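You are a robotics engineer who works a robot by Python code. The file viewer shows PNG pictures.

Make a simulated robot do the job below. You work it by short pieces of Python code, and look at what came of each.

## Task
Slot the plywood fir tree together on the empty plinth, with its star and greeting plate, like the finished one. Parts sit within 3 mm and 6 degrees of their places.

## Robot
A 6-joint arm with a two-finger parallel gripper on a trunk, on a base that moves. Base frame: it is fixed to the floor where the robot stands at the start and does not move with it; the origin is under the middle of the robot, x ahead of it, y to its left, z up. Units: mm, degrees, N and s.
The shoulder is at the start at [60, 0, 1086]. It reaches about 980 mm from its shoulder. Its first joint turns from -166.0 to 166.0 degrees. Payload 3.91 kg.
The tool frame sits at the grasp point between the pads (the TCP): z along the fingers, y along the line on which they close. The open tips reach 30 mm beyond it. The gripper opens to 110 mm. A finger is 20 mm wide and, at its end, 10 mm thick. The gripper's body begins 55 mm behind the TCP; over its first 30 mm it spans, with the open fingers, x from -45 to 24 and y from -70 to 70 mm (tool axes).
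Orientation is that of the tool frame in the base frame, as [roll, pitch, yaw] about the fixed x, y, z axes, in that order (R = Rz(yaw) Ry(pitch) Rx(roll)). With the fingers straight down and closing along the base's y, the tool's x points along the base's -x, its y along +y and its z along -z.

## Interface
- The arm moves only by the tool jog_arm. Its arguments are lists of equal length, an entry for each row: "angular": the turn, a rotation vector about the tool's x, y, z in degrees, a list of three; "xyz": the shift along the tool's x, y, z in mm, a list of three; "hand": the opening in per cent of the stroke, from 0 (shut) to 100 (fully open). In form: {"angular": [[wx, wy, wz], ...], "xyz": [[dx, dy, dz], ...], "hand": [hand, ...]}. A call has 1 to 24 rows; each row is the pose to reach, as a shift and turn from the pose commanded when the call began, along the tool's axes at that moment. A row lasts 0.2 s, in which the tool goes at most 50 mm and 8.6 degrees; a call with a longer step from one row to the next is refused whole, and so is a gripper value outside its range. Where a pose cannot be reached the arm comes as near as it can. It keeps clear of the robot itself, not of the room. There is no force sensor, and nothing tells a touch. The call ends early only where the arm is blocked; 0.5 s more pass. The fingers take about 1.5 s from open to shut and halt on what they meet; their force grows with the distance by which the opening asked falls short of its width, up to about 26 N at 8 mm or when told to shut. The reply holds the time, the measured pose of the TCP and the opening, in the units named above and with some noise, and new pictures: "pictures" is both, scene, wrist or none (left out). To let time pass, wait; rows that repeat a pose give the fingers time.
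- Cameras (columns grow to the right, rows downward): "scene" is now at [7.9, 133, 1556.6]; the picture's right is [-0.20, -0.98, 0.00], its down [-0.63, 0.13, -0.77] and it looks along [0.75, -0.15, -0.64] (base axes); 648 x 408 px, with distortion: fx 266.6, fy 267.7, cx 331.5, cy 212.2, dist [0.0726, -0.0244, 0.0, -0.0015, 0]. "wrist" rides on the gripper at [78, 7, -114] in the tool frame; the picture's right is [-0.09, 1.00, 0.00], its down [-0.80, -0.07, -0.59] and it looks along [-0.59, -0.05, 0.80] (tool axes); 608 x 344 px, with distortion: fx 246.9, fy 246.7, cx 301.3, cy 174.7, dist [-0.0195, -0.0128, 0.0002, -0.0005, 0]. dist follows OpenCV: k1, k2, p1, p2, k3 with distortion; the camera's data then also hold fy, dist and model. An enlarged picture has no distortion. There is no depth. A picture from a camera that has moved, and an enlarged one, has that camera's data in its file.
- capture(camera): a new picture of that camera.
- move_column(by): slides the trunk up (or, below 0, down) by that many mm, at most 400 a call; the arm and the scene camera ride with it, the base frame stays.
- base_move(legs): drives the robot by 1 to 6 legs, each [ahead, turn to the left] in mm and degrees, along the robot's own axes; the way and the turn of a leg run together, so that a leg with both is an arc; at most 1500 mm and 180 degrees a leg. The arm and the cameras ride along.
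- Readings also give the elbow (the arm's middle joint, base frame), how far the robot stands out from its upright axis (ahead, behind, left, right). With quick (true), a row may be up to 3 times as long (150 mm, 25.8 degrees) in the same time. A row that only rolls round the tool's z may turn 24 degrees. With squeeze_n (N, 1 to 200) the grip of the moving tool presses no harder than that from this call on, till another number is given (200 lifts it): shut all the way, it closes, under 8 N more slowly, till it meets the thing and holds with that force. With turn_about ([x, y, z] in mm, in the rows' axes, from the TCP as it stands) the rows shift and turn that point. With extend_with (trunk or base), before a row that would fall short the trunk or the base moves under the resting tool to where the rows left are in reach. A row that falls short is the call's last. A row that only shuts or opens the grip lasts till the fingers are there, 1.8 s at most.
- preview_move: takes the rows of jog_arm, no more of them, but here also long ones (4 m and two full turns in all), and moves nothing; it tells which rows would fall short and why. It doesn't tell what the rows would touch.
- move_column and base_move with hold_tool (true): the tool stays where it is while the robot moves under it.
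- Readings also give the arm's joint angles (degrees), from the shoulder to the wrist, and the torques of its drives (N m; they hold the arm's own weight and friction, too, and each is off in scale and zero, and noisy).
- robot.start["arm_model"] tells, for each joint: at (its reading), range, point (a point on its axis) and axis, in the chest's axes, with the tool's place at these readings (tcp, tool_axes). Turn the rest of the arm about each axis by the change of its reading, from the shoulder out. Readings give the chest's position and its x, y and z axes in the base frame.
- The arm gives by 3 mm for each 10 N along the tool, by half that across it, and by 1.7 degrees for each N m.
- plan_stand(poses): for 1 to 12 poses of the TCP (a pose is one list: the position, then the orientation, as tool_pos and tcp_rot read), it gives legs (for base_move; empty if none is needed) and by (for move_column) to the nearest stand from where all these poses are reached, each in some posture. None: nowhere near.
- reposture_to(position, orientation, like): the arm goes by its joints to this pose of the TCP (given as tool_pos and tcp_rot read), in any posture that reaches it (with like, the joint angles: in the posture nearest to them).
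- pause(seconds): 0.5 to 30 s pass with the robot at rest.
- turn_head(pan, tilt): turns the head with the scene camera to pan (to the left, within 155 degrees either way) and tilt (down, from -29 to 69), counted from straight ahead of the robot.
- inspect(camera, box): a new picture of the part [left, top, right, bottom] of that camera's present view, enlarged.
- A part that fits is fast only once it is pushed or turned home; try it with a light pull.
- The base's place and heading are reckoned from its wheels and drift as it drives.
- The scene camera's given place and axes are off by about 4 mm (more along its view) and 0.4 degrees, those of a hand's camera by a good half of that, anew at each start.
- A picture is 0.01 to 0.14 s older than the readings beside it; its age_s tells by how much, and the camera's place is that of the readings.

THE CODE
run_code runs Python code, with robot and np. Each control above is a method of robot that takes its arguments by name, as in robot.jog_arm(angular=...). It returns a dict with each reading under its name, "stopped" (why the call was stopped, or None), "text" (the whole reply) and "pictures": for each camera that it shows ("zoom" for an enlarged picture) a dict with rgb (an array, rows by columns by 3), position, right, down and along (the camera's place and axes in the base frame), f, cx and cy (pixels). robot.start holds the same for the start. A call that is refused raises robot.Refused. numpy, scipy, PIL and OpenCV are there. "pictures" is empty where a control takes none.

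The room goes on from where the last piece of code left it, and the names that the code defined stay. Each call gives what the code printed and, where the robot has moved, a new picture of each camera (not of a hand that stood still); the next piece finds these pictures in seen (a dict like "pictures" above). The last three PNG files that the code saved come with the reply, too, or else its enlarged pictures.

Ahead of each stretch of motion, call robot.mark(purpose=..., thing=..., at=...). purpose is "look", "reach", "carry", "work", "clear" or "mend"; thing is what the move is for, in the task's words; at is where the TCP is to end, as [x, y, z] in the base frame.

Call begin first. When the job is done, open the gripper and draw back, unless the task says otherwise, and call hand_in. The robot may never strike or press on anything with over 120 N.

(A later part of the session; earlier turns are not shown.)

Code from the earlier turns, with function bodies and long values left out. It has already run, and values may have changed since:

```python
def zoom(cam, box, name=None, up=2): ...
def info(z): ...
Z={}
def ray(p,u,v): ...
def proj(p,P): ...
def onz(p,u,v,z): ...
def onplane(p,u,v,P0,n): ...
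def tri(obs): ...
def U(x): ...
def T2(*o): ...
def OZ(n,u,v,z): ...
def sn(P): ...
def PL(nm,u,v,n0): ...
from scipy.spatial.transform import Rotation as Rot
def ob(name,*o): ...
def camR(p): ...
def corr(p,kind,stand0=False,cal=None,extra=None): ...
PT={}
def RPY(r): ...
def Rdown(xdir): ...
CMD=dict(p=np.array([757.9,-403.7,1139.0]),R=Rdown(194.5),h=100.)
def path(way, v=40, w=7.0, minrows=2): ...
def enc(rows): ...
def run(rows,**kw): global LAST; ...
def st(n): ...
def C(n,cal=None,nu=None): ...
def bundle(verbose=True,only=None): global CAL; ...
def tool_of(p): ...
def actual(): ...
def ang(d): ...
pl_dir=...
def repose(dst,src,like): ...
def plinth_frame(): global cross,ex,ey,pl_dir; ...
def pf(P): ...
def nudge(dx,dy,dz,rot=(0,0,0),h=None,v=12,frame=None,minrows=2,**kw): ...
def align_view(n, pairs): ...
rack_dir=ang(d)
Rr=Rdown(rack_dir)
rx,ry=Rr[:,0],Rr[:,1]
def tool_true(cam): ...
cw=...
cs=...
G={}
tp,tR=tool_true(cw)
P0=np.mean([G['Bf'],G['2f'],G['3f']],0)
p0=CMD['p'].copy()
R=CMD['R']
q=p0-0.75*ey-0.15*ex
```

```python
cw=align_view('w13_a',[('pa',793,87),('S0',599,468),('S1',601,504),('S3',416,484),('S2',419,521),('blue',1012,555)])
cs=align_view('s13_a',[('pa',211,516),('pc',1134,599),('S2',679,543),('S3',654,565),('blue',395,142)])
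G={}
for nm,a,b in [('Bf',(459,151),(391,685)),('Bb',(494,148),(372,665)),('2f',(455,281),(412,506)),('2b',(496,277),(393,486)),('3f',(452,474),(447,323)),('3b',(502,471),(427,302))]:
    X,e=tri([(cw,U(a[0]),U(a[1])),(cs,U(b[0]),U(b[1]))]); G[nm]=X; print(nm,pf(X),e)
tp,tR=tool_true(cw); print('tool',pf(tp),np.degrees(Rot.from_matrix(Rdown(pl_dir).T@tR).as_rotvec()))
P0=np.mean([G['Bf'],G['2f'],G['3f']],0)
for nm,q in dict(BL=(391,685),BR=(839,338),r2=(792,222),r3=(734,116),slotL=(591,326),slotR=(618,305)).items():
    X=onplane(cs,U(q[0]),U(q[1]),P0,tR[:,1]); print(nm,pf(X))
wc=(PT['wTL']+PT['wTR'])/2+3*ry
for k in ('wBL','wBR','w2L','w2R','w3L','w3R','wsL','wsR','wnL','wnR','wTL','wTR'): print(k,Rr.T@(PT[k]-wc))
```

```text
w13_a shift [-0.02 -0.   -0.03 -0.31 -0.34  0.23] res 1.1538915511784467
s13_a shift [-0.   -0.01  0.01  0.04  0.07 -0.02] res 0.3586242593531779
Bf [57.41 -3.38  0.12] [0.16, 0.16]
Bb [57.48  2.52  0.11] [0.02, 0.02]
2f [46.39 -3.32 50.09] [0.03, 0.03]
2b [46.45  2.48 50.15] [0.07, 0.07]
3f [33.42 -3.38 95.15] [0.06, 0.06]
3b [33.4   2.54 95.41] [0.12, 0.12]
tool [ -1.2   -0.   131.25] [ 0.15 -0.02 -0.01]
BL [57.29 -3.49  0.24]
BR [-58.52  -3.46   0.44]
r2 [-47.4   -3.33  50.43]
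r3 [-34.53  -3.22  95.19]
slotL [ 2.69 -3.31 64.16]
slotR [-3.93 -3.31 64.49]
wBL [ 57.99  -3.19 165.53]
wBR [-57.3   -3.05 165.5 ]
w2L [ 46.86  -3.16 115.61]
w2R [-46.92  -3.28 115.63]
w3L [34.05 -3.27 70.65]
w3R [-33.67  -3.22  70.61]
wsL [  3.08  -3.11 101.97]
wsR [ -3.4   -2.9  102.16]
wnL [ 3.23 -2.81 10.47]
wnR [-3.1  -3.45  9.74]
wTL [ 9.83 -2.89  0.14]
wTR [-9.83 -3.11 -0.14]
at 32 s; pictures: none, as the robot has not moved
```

```python
p0=CMD['p'].copy(); R=CMD['R']
robot.mark(purpose='clear',thing='green panel',at=[709,15,1075])
r=run([(p0+[0,0,2.5],R,0),(p0+[0,0,2.5],R,17),(p0+[0,0,15],R,18),(p0+[0,0,40],R,19),(p0+[0,0,60],R,19)])
hov=np.array([wc[0],wc[1],1106.])
robot.mark(purpose='reach',thing='white panel',at=[round(wc[0]),round(wc[1]),1062])
p1=CMD['p'].copy()
way=[(p1*0.85+hov*0.15+[0,0,25],Rdown(pl_dir+1),19),(p1*0.15+hov*0.85+[0,0,18],Rr,19),(hov,Rr,19)]
r=run(path(way,v=38))
Z['w14_a']=zoom('wrist',[220,0,420,150],'a.png')
Z['s14_a']=zoom('scene',[268,175,331,260],'b.png')
Z['s14_pl']=zoom('scene',[276,250,348,342],'c.png')
```

```text
t 33.5 cmd [ 708.8    14.61 1075.  ] read-cmd (tool axes) [0.89 1.78 1.4 ] [0.1  0.   0.17] grip 20.7
  cam in cmd frame [  78.51    7.69 -114.  ] [ 0.07 -0.06  0.11]
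  q [-17.3, 6.4, 0.0, 122.0, 0.0, 51.7, 75.9] tau [0.39, -11.25, -0.27, -6.9, -0.03, 0.04, 0.07] chest [314.6, -206.6, 1086.0]
t 35.8 cmd [ 917.32   75.9  1106.  ] read-cmd (tool axes) [-0.51 -0.37 -0.6 ] [-0.2   0.1  -0.06] grip 20.7
  cam in cmd frame [  75.52    6.64 -115.  ] [-0.17  0.14 -0.11]
  q [-11.6, 32.4, 0.0, 77.8, 0.2, 69.7, 63.5] tau [0.63, -22.03, -0.06, -7.82, -0.07, 0.09, 0.02] chest [314.6, -206.6, 1086.0]
at 36 s; pictures: scene, wrist, a.png, b.png, c.png
```

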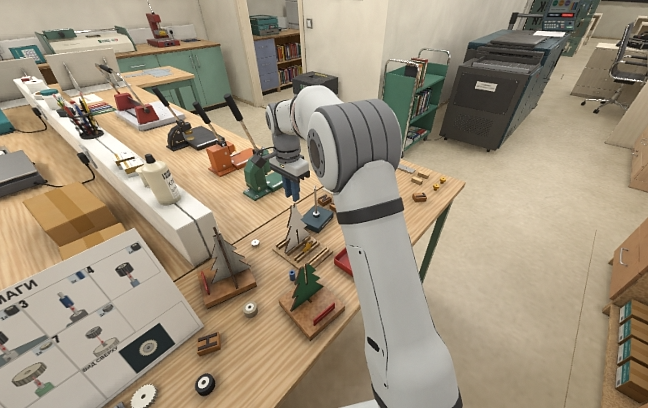

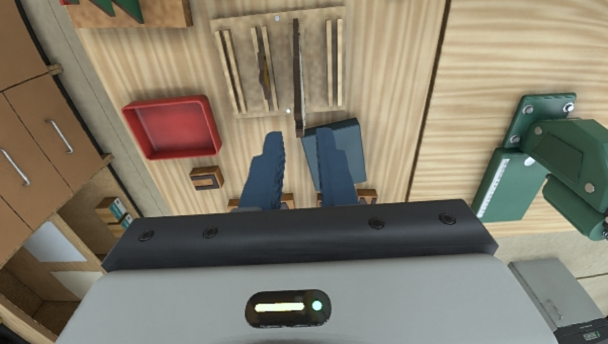

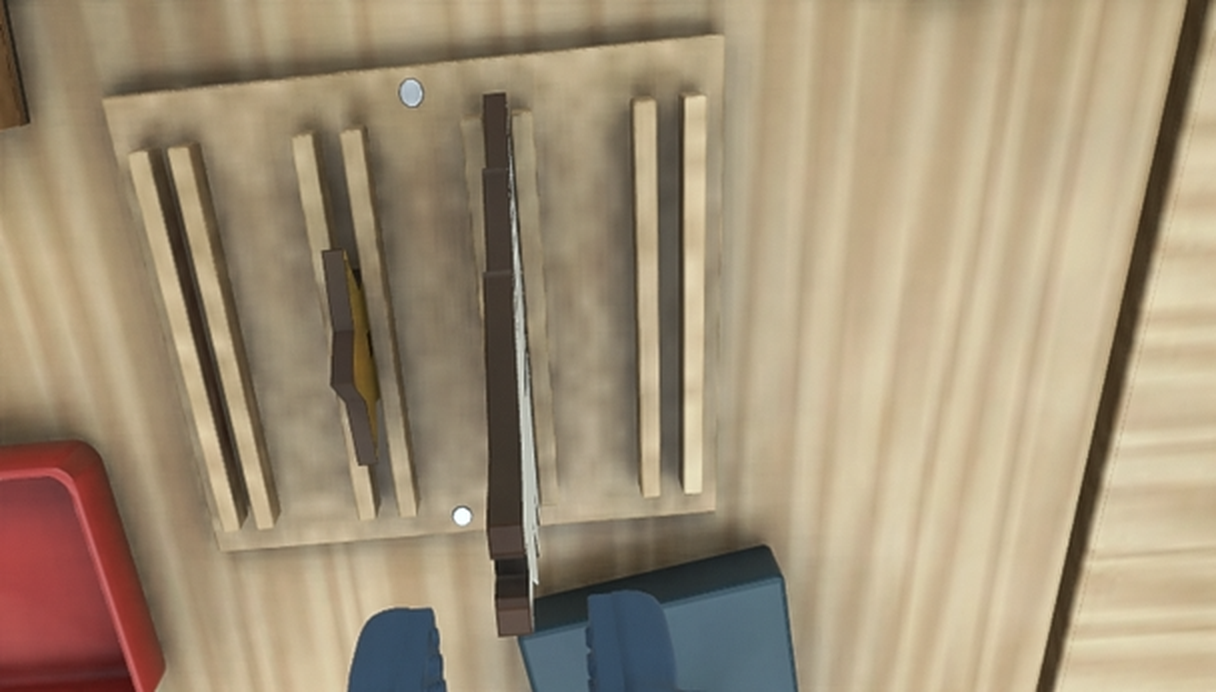

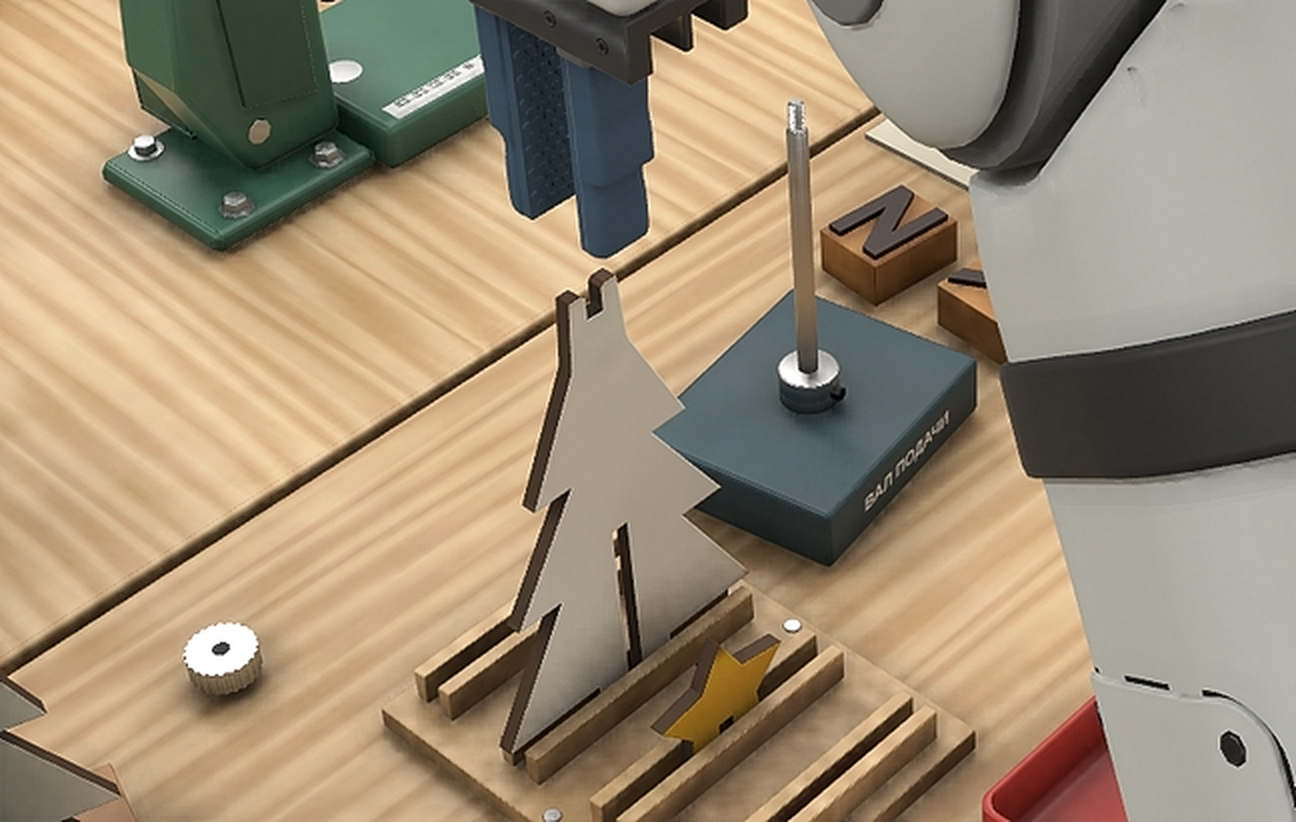

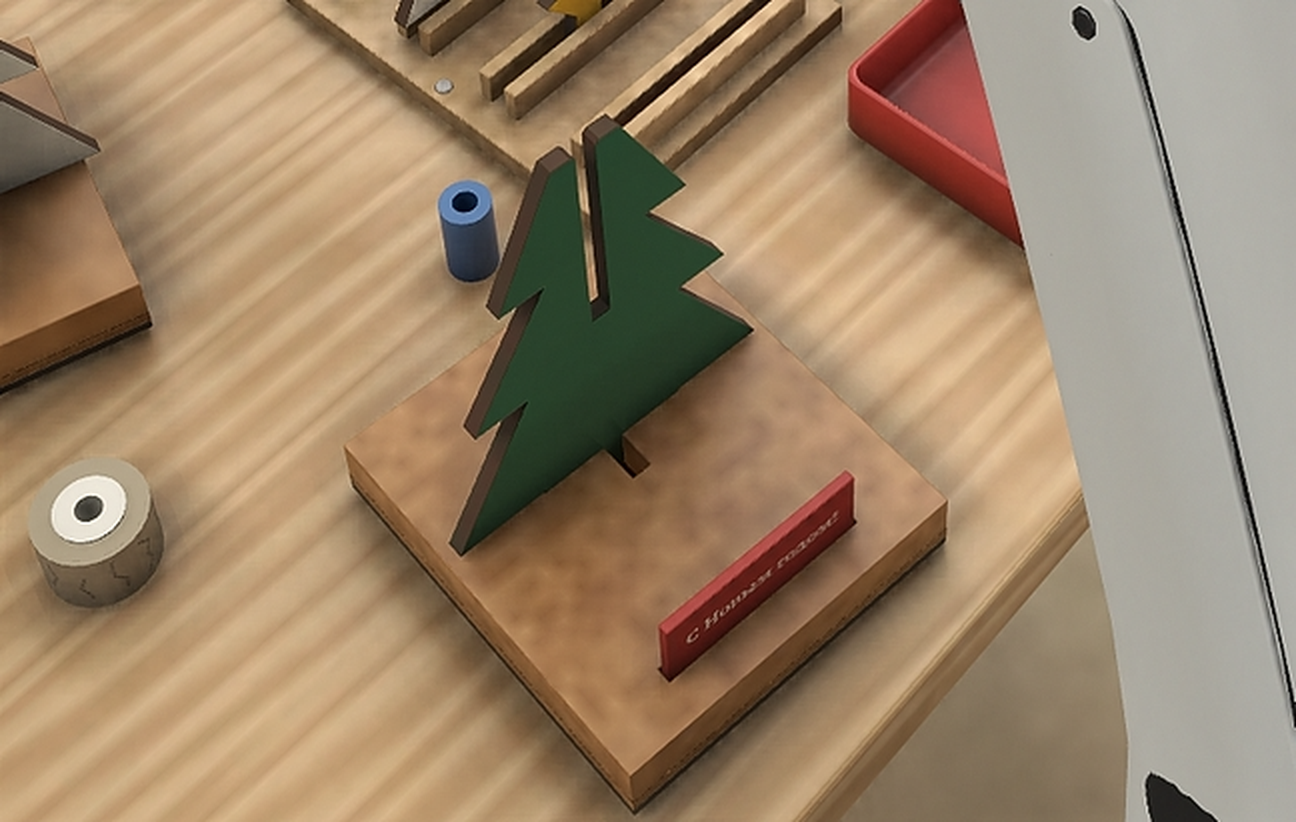

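```python
cw=align_view('w14_a',[('screw1',411,92),('screw2',462,516),('wBL',483,95),('w2L',482,170),('w3L',483,273),('wTL',489,529),('wTR',498,637),('stL',321,251),('stT',330,385),('stR',358,465)])
tp,tR=tool_true(cw); print('tool-cmd',Rr.T@(tp-CMD['p']),np.degrees(Rot.from_matrix(Rr.T@tR).as_rotvec()))
for k in ('wBL','wBR','w3L','w3R','wTL','wTR'): print(k,tR.T@(PT[k]-tp))
Z['s14_g']=zoom('scene',[284,255,330,315],'a.png')
Z['s14_gt']=zoom('scene',[294,258,322,284],'b.png')
```

```text
w14_a shift [ 0.01  0.05 -0.   -0.29  0.83 -0.71] res 1.095466714936606
tool-cmd [-1.56  0.93 -0.26] [-0.21  0.15 -0.14]
wBL [ 58.98  -4.77 218.68]
wBR [-56.3   -4.9  218.34]
w3L [ 35.3   -4.56 123.74]
w3R [-32.43  -4.67 123.52]
wTL [11.26 -3.98 53.16]
wTR [-8.4  -4.25 52.84]
at 36 s; pictures: a.png, b.png
```

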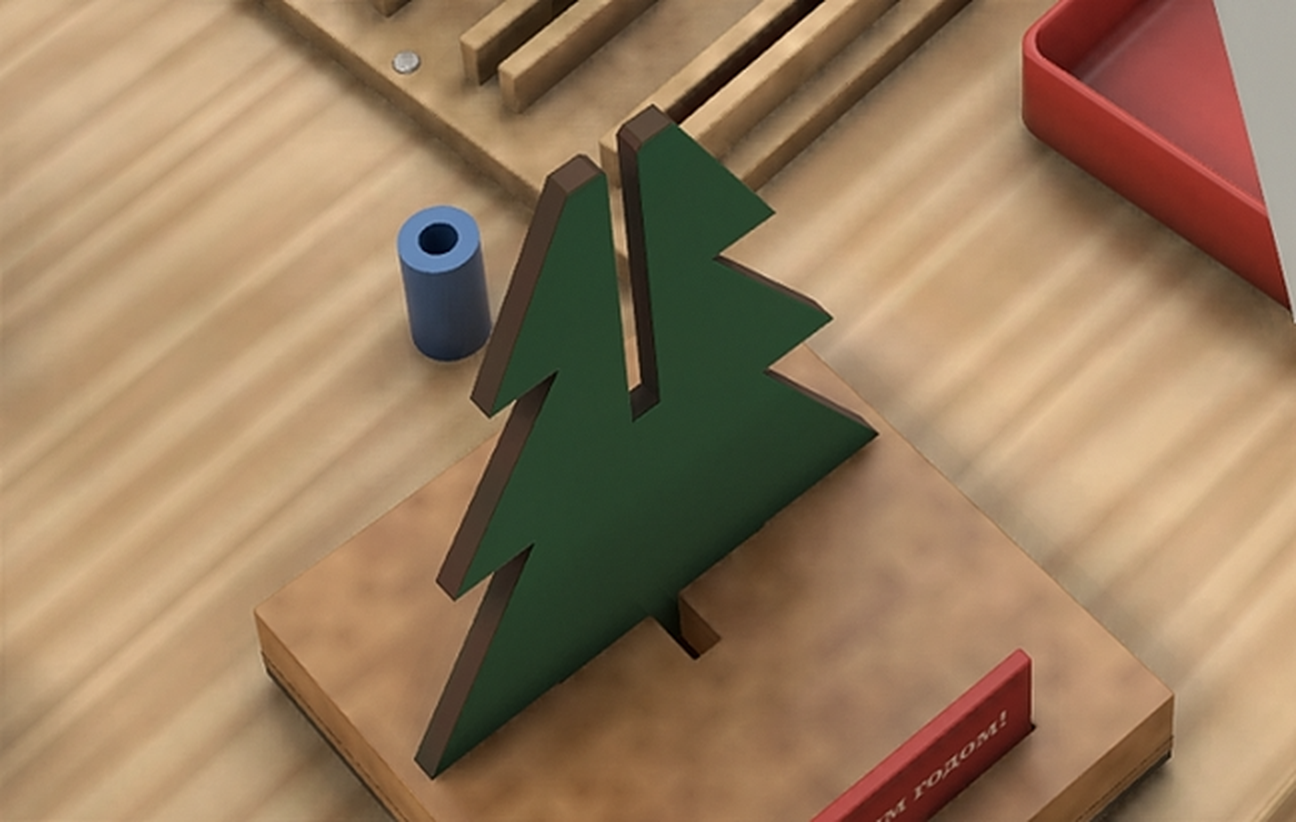

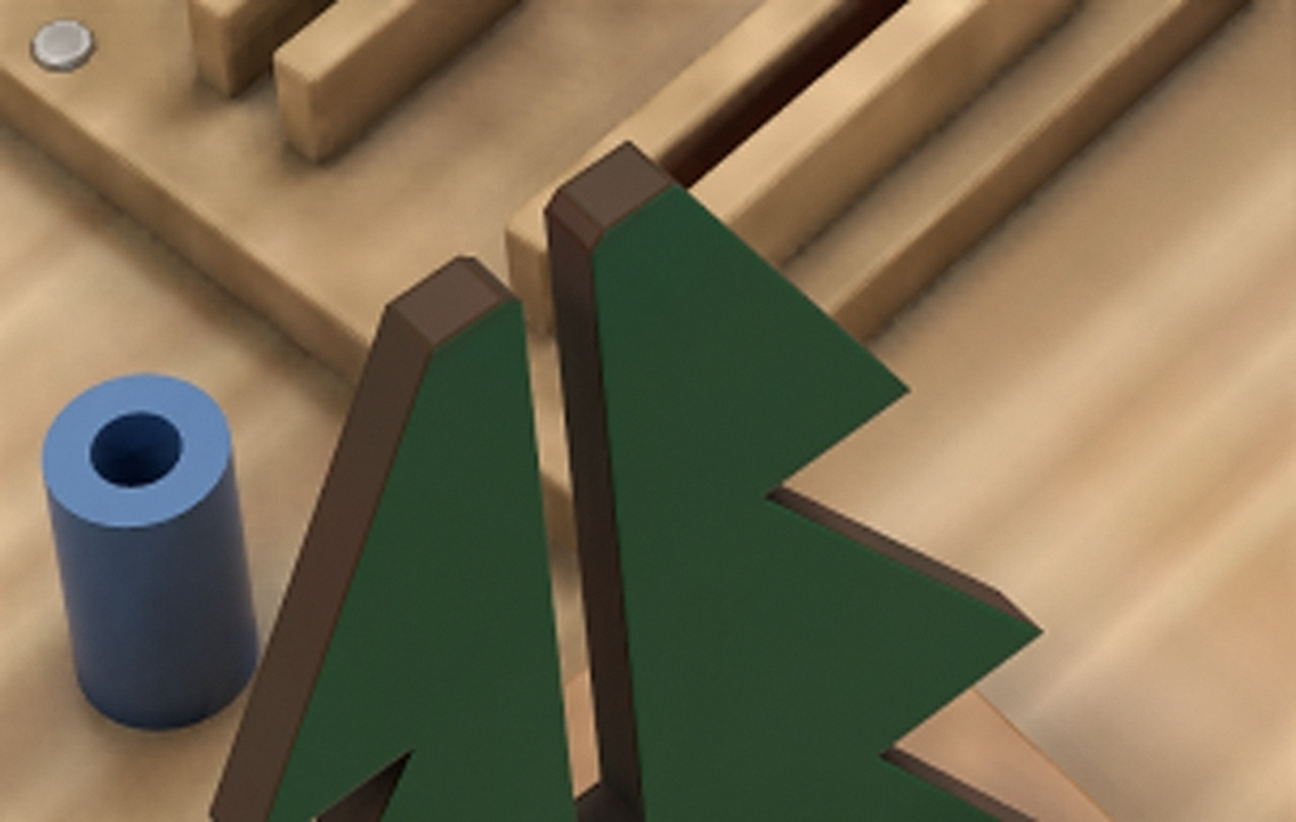

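```python
g=CMD['p']+rx*1.0-ry*1.3; g[2]=CMD['p'][2]-44.3
robot.mark(purpose='reach',thing='white panel',at=g.round(0).tolist())
rows=path([(g+[0,0,25],Rr,18),(g,Rr,17)],v=22)+[(g,Rr,0)]
r=run(rows)
Z['w15_a']=zoom('wrist',[220,10,420,180],'a.png')
Z['s15_a']=zoom('scene',[268,185,331,265],'b.png')
```

```text
t 37.7 cmd [ 915.74   75.48 1061.7 ] read-cmd (tool axes) [-0.75 -0.54 -0.2 ] [-0.1   0.1  -0.06] grip 5.6
  cam in cmd frame [  76.76    7.73 -113.7 ] [-0.16  0.13 -0.04]
  q [-11.7, 34.3, 0.0, 81.7, 0.2, 63.9, 63.6] tau [0.45, -22.67, -0.41, -7.72, 0.02, 0.04, 0.0] chest [314.7, -206.6, 1086.0]
at 38 s; pictures: scene, wrist, a.png, b.png
```

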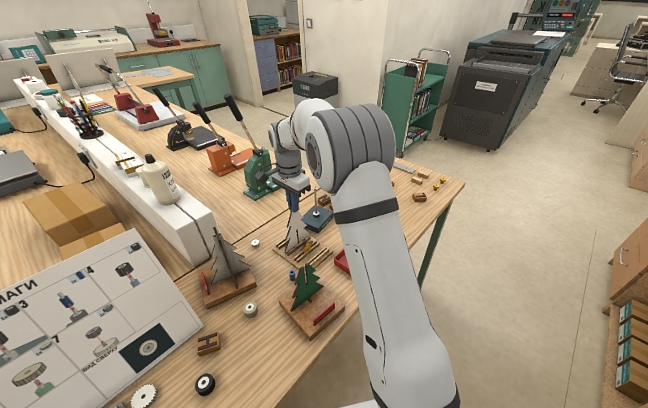

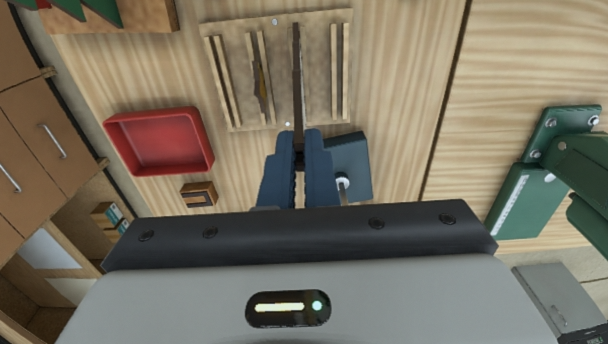

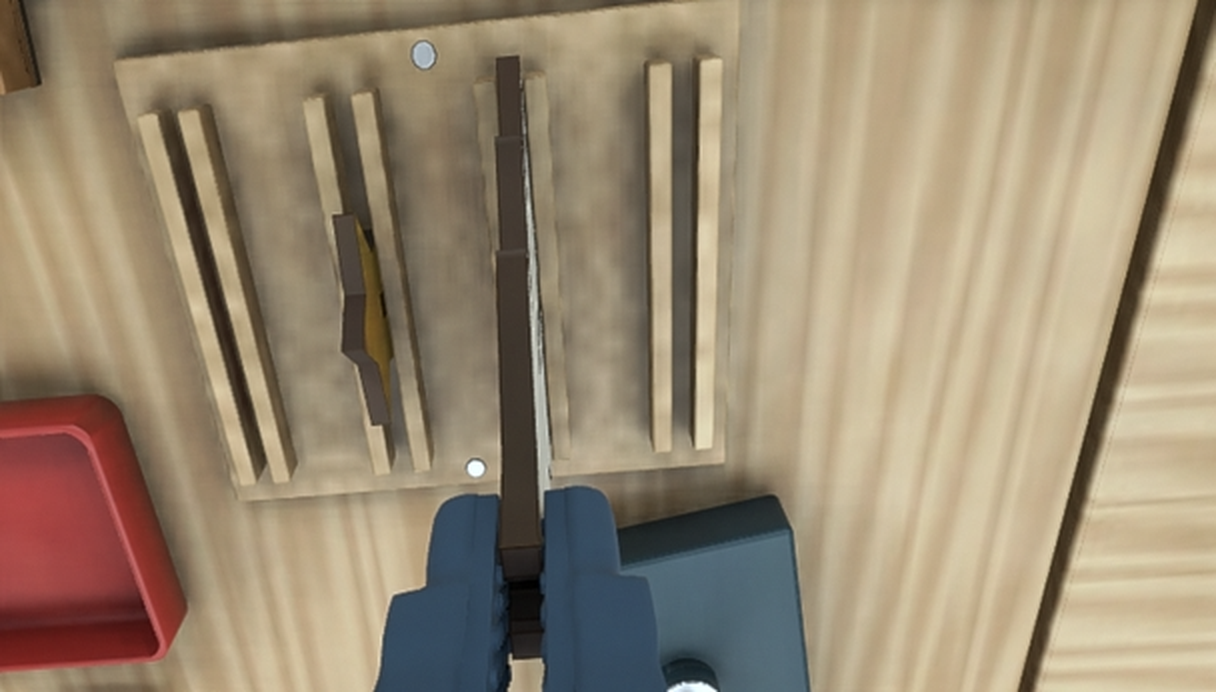

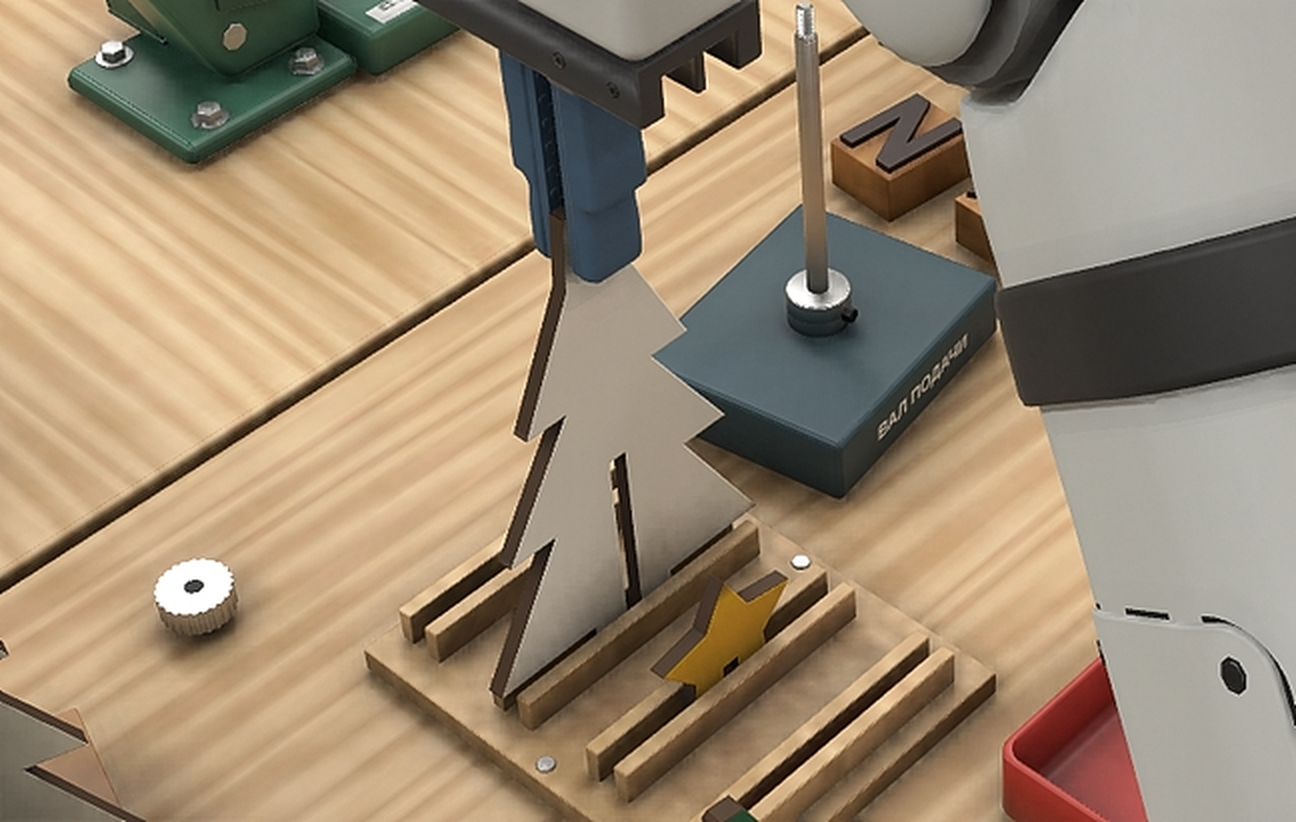

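```python
Rw=Rdown(pl_dir+90)
p0=CMD['p'].copy()
tgt=np.array([cross[0],cross[1],1226.5])-0.3*ex
robot.mark(purpose='carry',thing='white panel',at=[round(cross[0]),round(cross[1]),1061])
def mix(f,z): q=p0*(1-f)+tgt*f; q[2]=z; return q
dd=pl_dir+90-rack_dir
way=[(p0+[0,0,40],Rr,0),(mix(0.05,1150),Rdown(rack_dir+0.1*dd),0),(mix(0.25,1215),Rdown(rack_dir+0.38*dd),0),(mix(0.55,1244),Rdown(rack_dir+0.68*dd),0),(mix(0.95,1244),Rdown(rack_dir+0.97*dd),0),(tgt,Rw,0)]
rows=path(way,v=32,w=6.5)
print(len(rows),robot.preview_move(**enc(rows))['text'])
r=run(rows)
Z['w16_a']=zoom('wrist',[220,0,380,110],'a.png')
Z['s16_a']=zoom('scene',[270,205,345,325],'b.png')
Z['s16_c']=zoom('scene',[288,240,328,284],'c.png')
```

```text
17 every row is in reach
t 41.6 cmd [ 709.91   15.69 1226.5 ] read-cmd (tool axes) [-0.64  0.08  1.2 ] [ 0.2  -0.1   0.07] grip 5.8
  cam in cmd frame [  77.82    6.57 -113.5 ] [ 0.13 -0.12 -0.04]
  q [-17.3, -1.5, 0.0, 106.0, -0.1, 75.4, -14.1] tau [0.35, -10.2, -0.06, -7.81, -0.1, -0.01, 0.1] chest [314.6, -206.6, 1086.0]
at 42 s; pictures: scene, wrist, a.png, b.png, c.png
```

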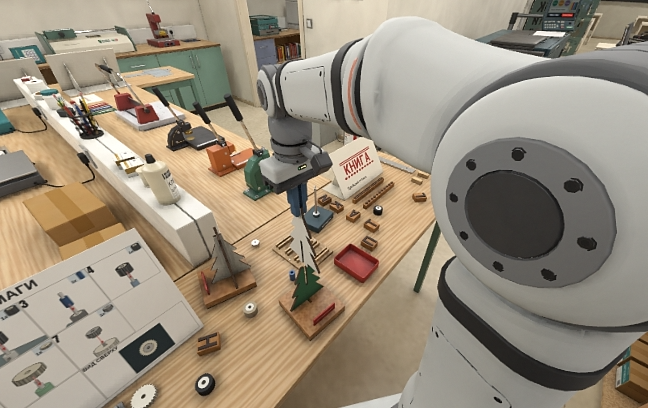

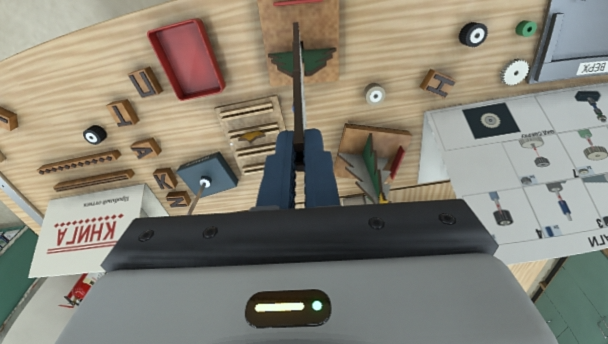

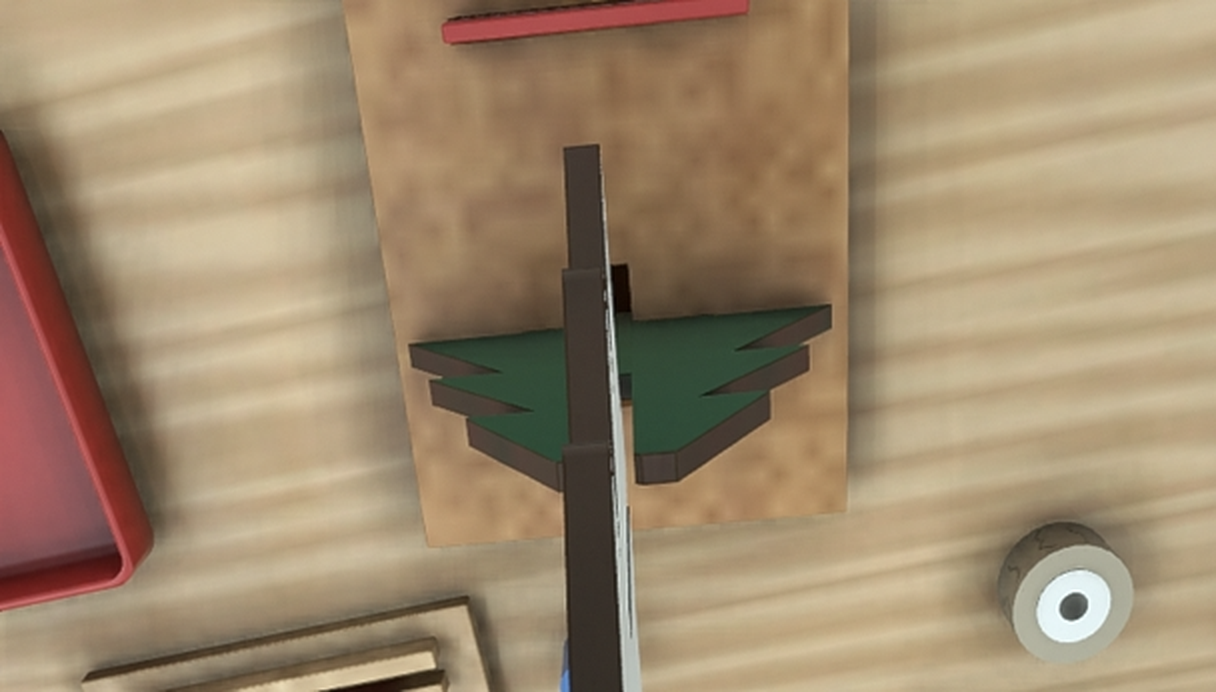

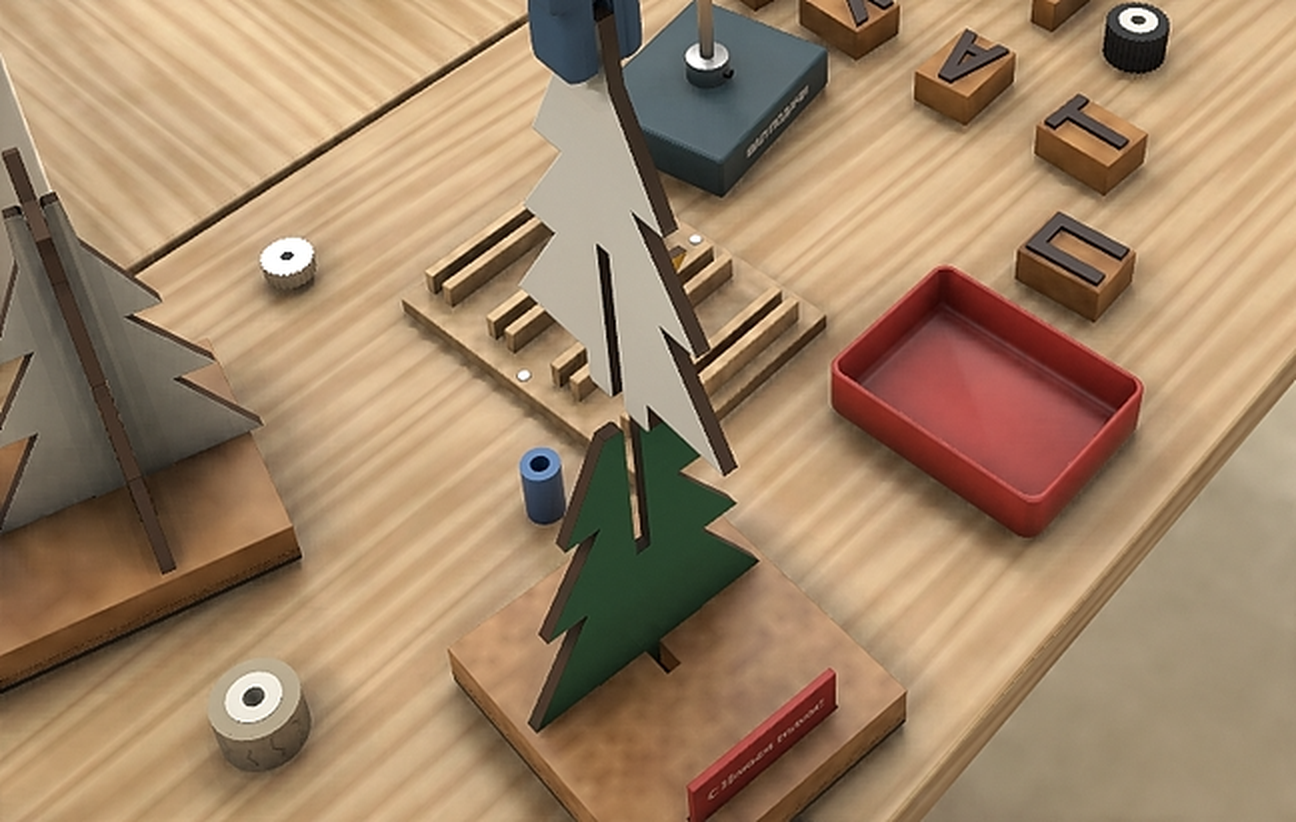

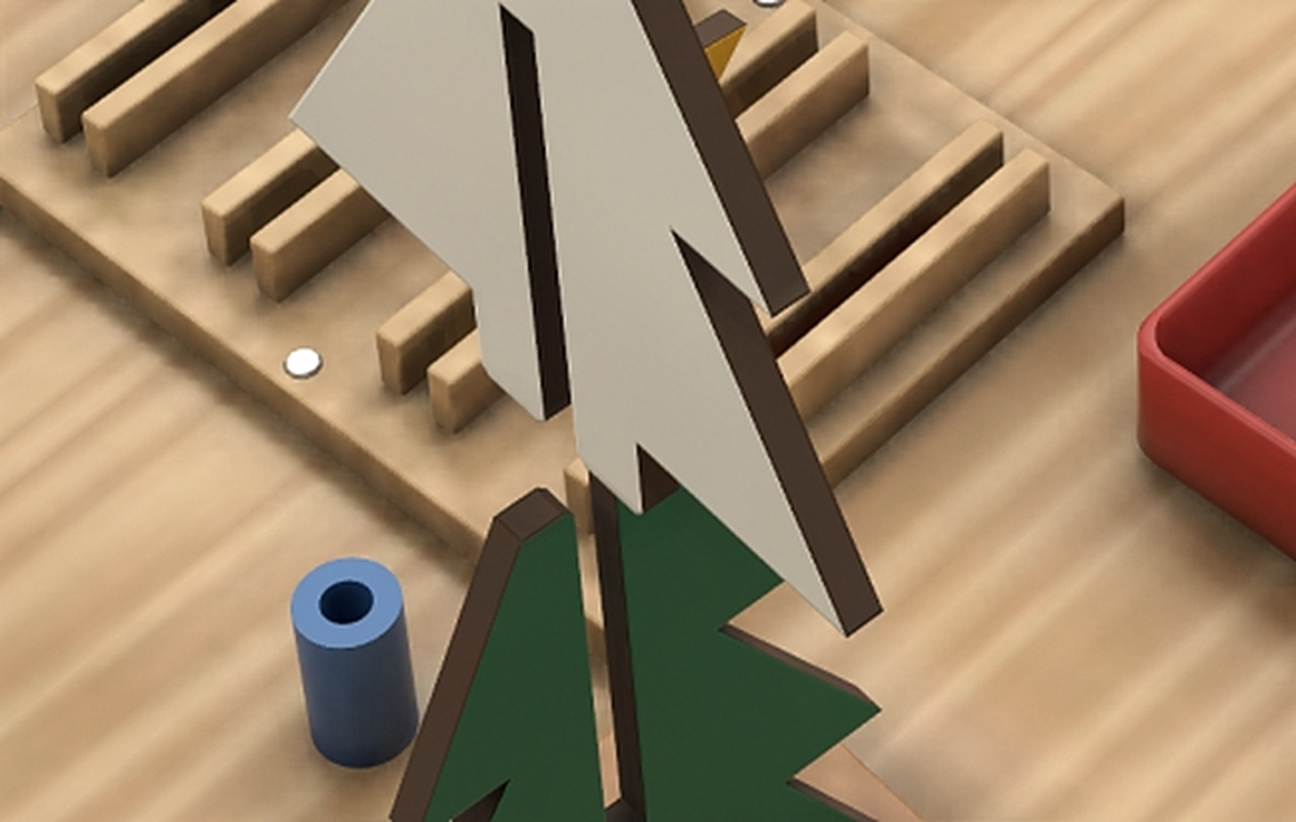

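```python
Z['s16_d']=zoom('scene',[280,214,330,280],'a.png')
cw=align_view('w16_a',[('pa',846,511),('pb',428,547),('beige',1073,606),('S3',628,264)])
cs=align_view('s16_c',[('blue',346,602),('screw1',302,361)])
cg=align_view('s14_g',[('blue',438,238),('screw1',405,62),('pa',254,611),('pc',1174,694),('S2',721,638),('S3',696,660)])
print('green')
GG={}
for nm,a,b in [('BLf',(831,304),(433,779)),('BLb',(830,327),(415,760)),('BRf',(409,345),(880,434)),('2Lf',(808,345),(455,602)),('2Rf',(429,379),(834,318)),('3Lf',(769,391),(490,418)),('3Rf',(467,418),(775,213)),('TLf',(676,452),(567,196)),('TLb',(677,480),(546,176))]:
    X,e=tri([(cw,U(a[0]),U(a[1])),(cg,U(b[0]),U(b[1]))]); GG[nm]=X; print(nm,pf(X),e)
print('white')
G={}
for nm,a,b in [('Bf',(599,144),(847,637)),('Bb',(564,147),(883,611)),('2f',(602,268),(773,317)),('2b',(562,270),(808,292))]:
    X,e=tri([(cw,U(a[0]),U(a[1])),(cs,U(b[0]),U(b[1]))]); G[nm]=X; print(nm,pf(X),e)
tp,tR=tool_true(cw); print('tool',pf(tp),np.degrees(Rot.from_matrix(Rw.T@tR).as_rotvec()))
for k in G: print(k,tR.T@(G[k]-tp))
P0=np.mean([G['Bf'],G['2f']],0)
for nm,q in dict(Bn=(847,637),Bfar=(289,118),tabN=(637,443),tabF=(472,289),slF=(499,3),slN=(533,34),slFb=(543,415),slNb=(577,449)).items():
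    X=onplane(cs,U(q[0]),U(q[1]),P0,tR[:,1]); print(nm,pf(X),tR.T@(X-tp))
for nm,q in dict(TLf=(520,541),TLb=(494,517),r2=(882,710)).items():
    print(nm,q,proj(cs,GG['2Rf' if nm=='r2' else nm])[0]*2+.5)
```

```text
w16_a shift [ 0.02  0.02  0.02 -0.31  0.04  0.1 ] res 0.7745199182551232
s16_c shift [-0.01 -0.01 -0.    0.07  0.03 -0.01] res 0.6360746258725385
s14_g shift [ 0.   -0.01  0.01  0.04  0.07  0.05] res 0.35187422598630747
green
BLf [57.38 -3.42  0.53] [0.05, 0.05]
BLb [57.29  2.46 -0.17] [0.11, 0.11]
BRf [-58.43  -3.11  -0.04] [0.21, 0.21]
2Lf [46.33 -3.13 49.53] [0.1, 0.1]
2Rf [-47.32  -3.55  50.65] [0.02, 0.02]
3Lf [33.28 -3.15 94.92] [0.08, 0.08]
3Rf [-34.14  -3.36  95.4 ] [0.09, 0.09]
TLf [ 11.41  -2.98 139.55] [0.06, 0.06]
TLb [ 11.47   2.44 140.08] [0.24, 0.24]
white
Bf [  1.47 -57.9  164.17] [0.04, 0.04]
Bb [ -4.29 -57.97 164.22] [0.04, 0.04]
2f [  1.43 -46.8  213.83] [0.15, 0.15]
2b [ -4.1  -46.91 214.  ] [0.05, 0.05]
tool [ -0.42   0.29 339.72] [ 0.1  -0.1  -0.03]
Bf [ 58.49   2.23 175.45]
Bb [ 58.57  -3.53 175.41]
2f [ 47.31   2.1  125.8 ]
2b [ 47.43  -3.44 125.65]
Bn [  1.41 -57.88 164.1 ] [ 58.48   2.16 175.52]
Bfar [  1.48  57.55 165.28] [-56.96   2.16 174.54]
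tabN [  1.43 -17.07 164.23] [ 17.67   2.16 175.46]
tabF [  1.45  17.14 164.69] [-16.55   2.16 175.06]
slF [  1.55   3.35 228.46] [ -2.87   2.16 111.26]
slN [  1.55  -3.27 228.15] [  3.76   2.16 111.56]
slFb [  1.42   3.71 151.23] [ -3.09   2.16 188.5 ]
slNb [  1.42  -3.38 150.7 ] [  4.     2.16 189.01]
TLf (520, 541) [520.4 543.3]
TLb (494, 517) [494.24 516.59]
r2 (882, 710) [882.22 708.67]
at 42 s; pictures: a.png
```

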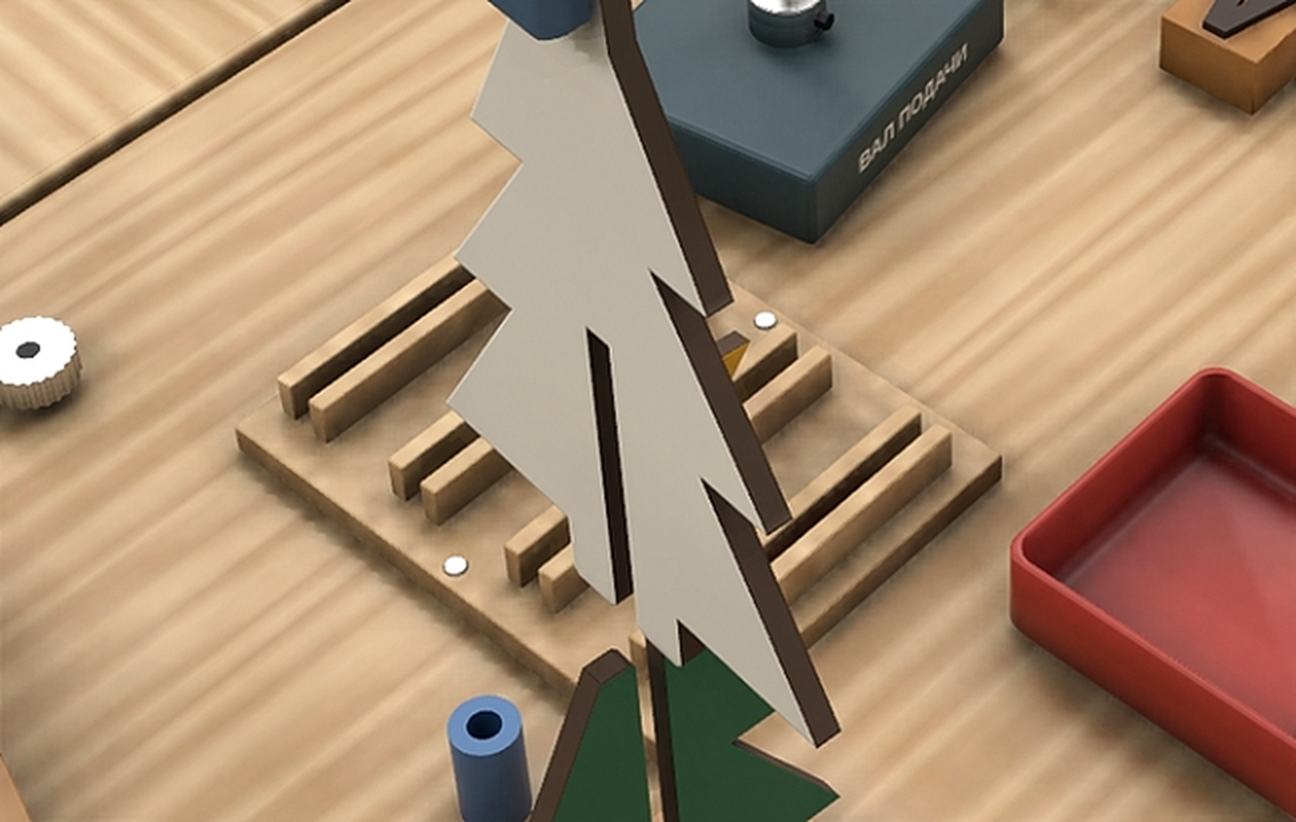

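```python
p0=CMD['p'].copy(); R=CMD['R']; q=p0+1.0*ex-0.35*ey
r=run([(q-[0,0,2.5],R,0),(q-[0,0,6],R,0),(q-[0,0,10],R,0),(q-[0,0,14],R,0)])
Z['w17_a']=zoom('wrist',[220,0,380,110],'a.png')
Z['s17_c']=zoom('scene',[288,240,328,284],'c.png')
```

```text
t 42.9 cmd [ 708.95   16.13 1212.5 ] read-cmd (tool axes) [-0.85 -0.49  0.4 ] [ 0.2  -0.1   0.07] grip 5.8
  cam in cmd frame [  77.32    6.27 -112.9 ] [ 0.11 -0.15  0.11]
  q [-17.4, -1.1, 0.0, 107.8, -0.1, 73.3, -14.0] tau [0.32, -10.52, -0.08, -7.92, -0.1, -0.01, -0.02] chest [314.7, -206.5, 1086.0]
at 43 s; pictures: scene, wrist, a.png, c.png
```

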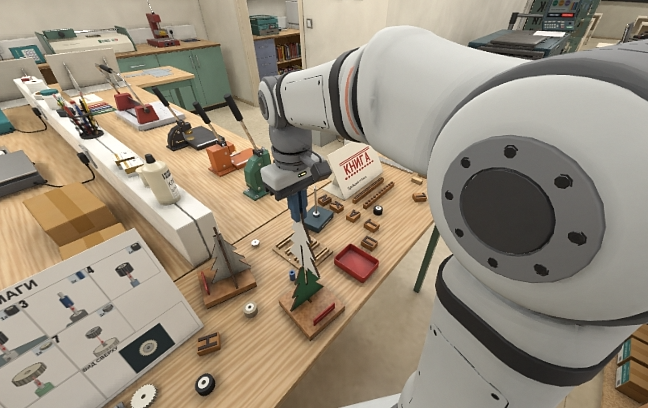

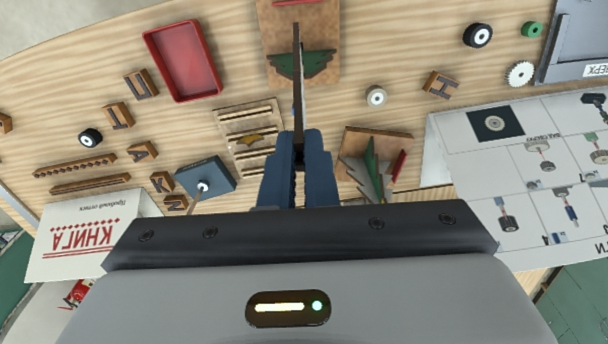

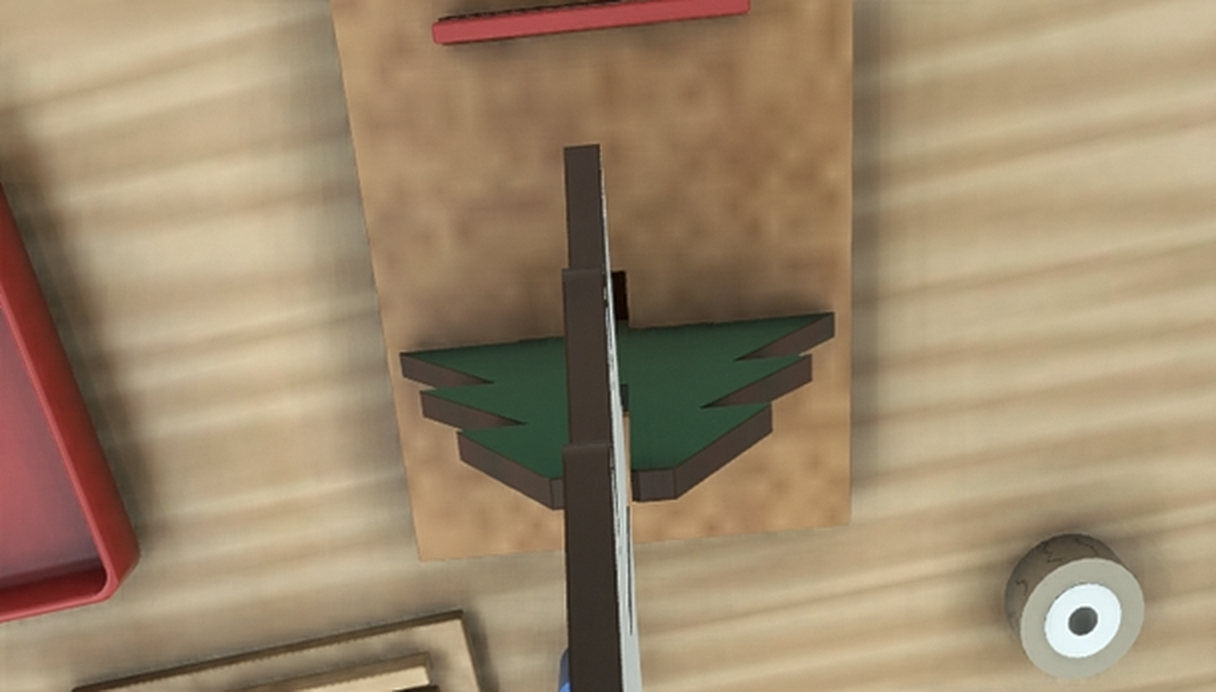

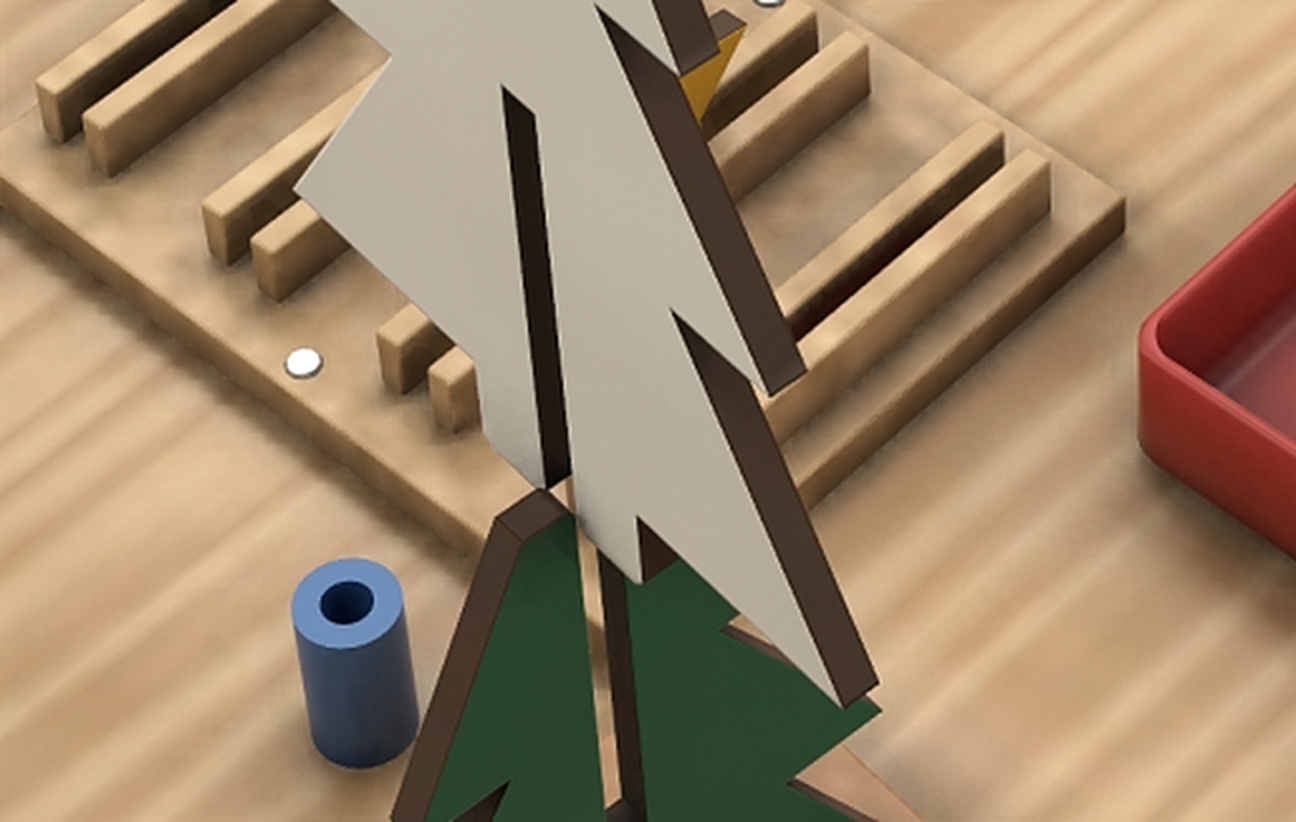

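```python
for k in GG: PT['G'+k]=GG[k]
cw=align_view('w17_a',[('pa',850,524),('pb',419,561),('beige',1082,621),('S3',625,271)])
cs=align_view('s17_c',[('blue',346,602),('screw1',303,361)])
G={}
for nm,a,b in [('Bf',(599,144),(843,710)),('Bb',(564,147),(879,685)),('2f',(602,268),(771,397)),('2b',(562,270),(807,372)),('3f',(609,444),(681,76)),('3b',(562,447),(720,52)),('gTLf',(676,467),(521,543)),('gTLb',(677,498),(495,519))]:
    X,e=tri([(cw,U(a[0]),U(a[1])),(cs,U(b[0]),U(b[1]))]); G[nm]=X; print(nm,pf(X),e)
tp,tR=tool_true(cw); print('tool',pf(tp),np.degrees(Rot.from_matrix(Rw.T@tR).as_rotvec()))
P0=np.mean([G['Bf'],G['2f']],0)
for nm,q in dict(Bn=(843,710),Bfar=(293,189),slF=(501,84),slN=(535,115)).items():
    X=onplane(cs,U(q[0]),U(q[1]),P0,tR[:,1]); print(nm,pf(X))
```

```text
w17_a shift [ 0.02  0.05  0.   -0.36  0.12  0.06] res 0.7702165251270117
s17_c shift [-0.01 -0.01 -0.01  0.06  0.01 -0.01] res 0.6114063890601642
Bf [  2.45 -57.56 150.21] [0.01, 0.01]
Bb [ -3.33 -57.65 150.07] [0.01, 0.01]
2f [  2.35 -46.57 200.05] [0.11, 0.11]
2b [ -3.23 -46.77 200.25] [0.0, 0.0]
3f [  2.52 -33.71 245.31] [0.09, 0.09]
3b [ -3.23 -33.81 245.24] [0.04, 0.04]
gTLf [ 11.88  -3.74 140.8 ] [0.0, 0.0]
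gTLb [ 11.71   2.1  140.17] [0.01, 0.01]
tool [  0.28   0.53 325.12] [ 0.06 -0.14  0.08]
Bn [  2.38 -57.45 150.04]
Bfar [  2.21  58.2  151.18]
slF [  2.36   3.75 214.61]
slN [  2.37  -2.99 214.41]
at 43 s; pictures: none, as the robot has not moved
```

```python
p0=CMD['p'].copy(); q=p0-0.55*ey+0.05*ex
r=run(path([(q-[0,0,6],Rw,0),(q-[0,0,65],Rw,0)],v=12))
Z['w18_a']=zoom('wrist',[220,0,380,120],'a.png')
Z['s18_c']=zoom('scene',[283,250,333,316],'c.png')
```

```text
t 44.7 cmd [ 708.53   15.77 1147.5 ] read-cmd (tool axes) [-0.58  0.74 -0.5 ] [ 0.2  -0.1   0.07] grip 5.8
  cam in cmd frame [  77.04    7.08 -114.7 ] [ 0.26 -0.19  0.16]
  q [-17.4, 1.2, 0.0, 115.4, -0.1, 63.2, -13.9] tau [0.36, -10.38, -0.29, -7.29, -0.08, 0.02, 0.02] chest [314.6, -206.5, 1086.0]
at 45 s; pictures: scene, wrist, a.png, c.png
```

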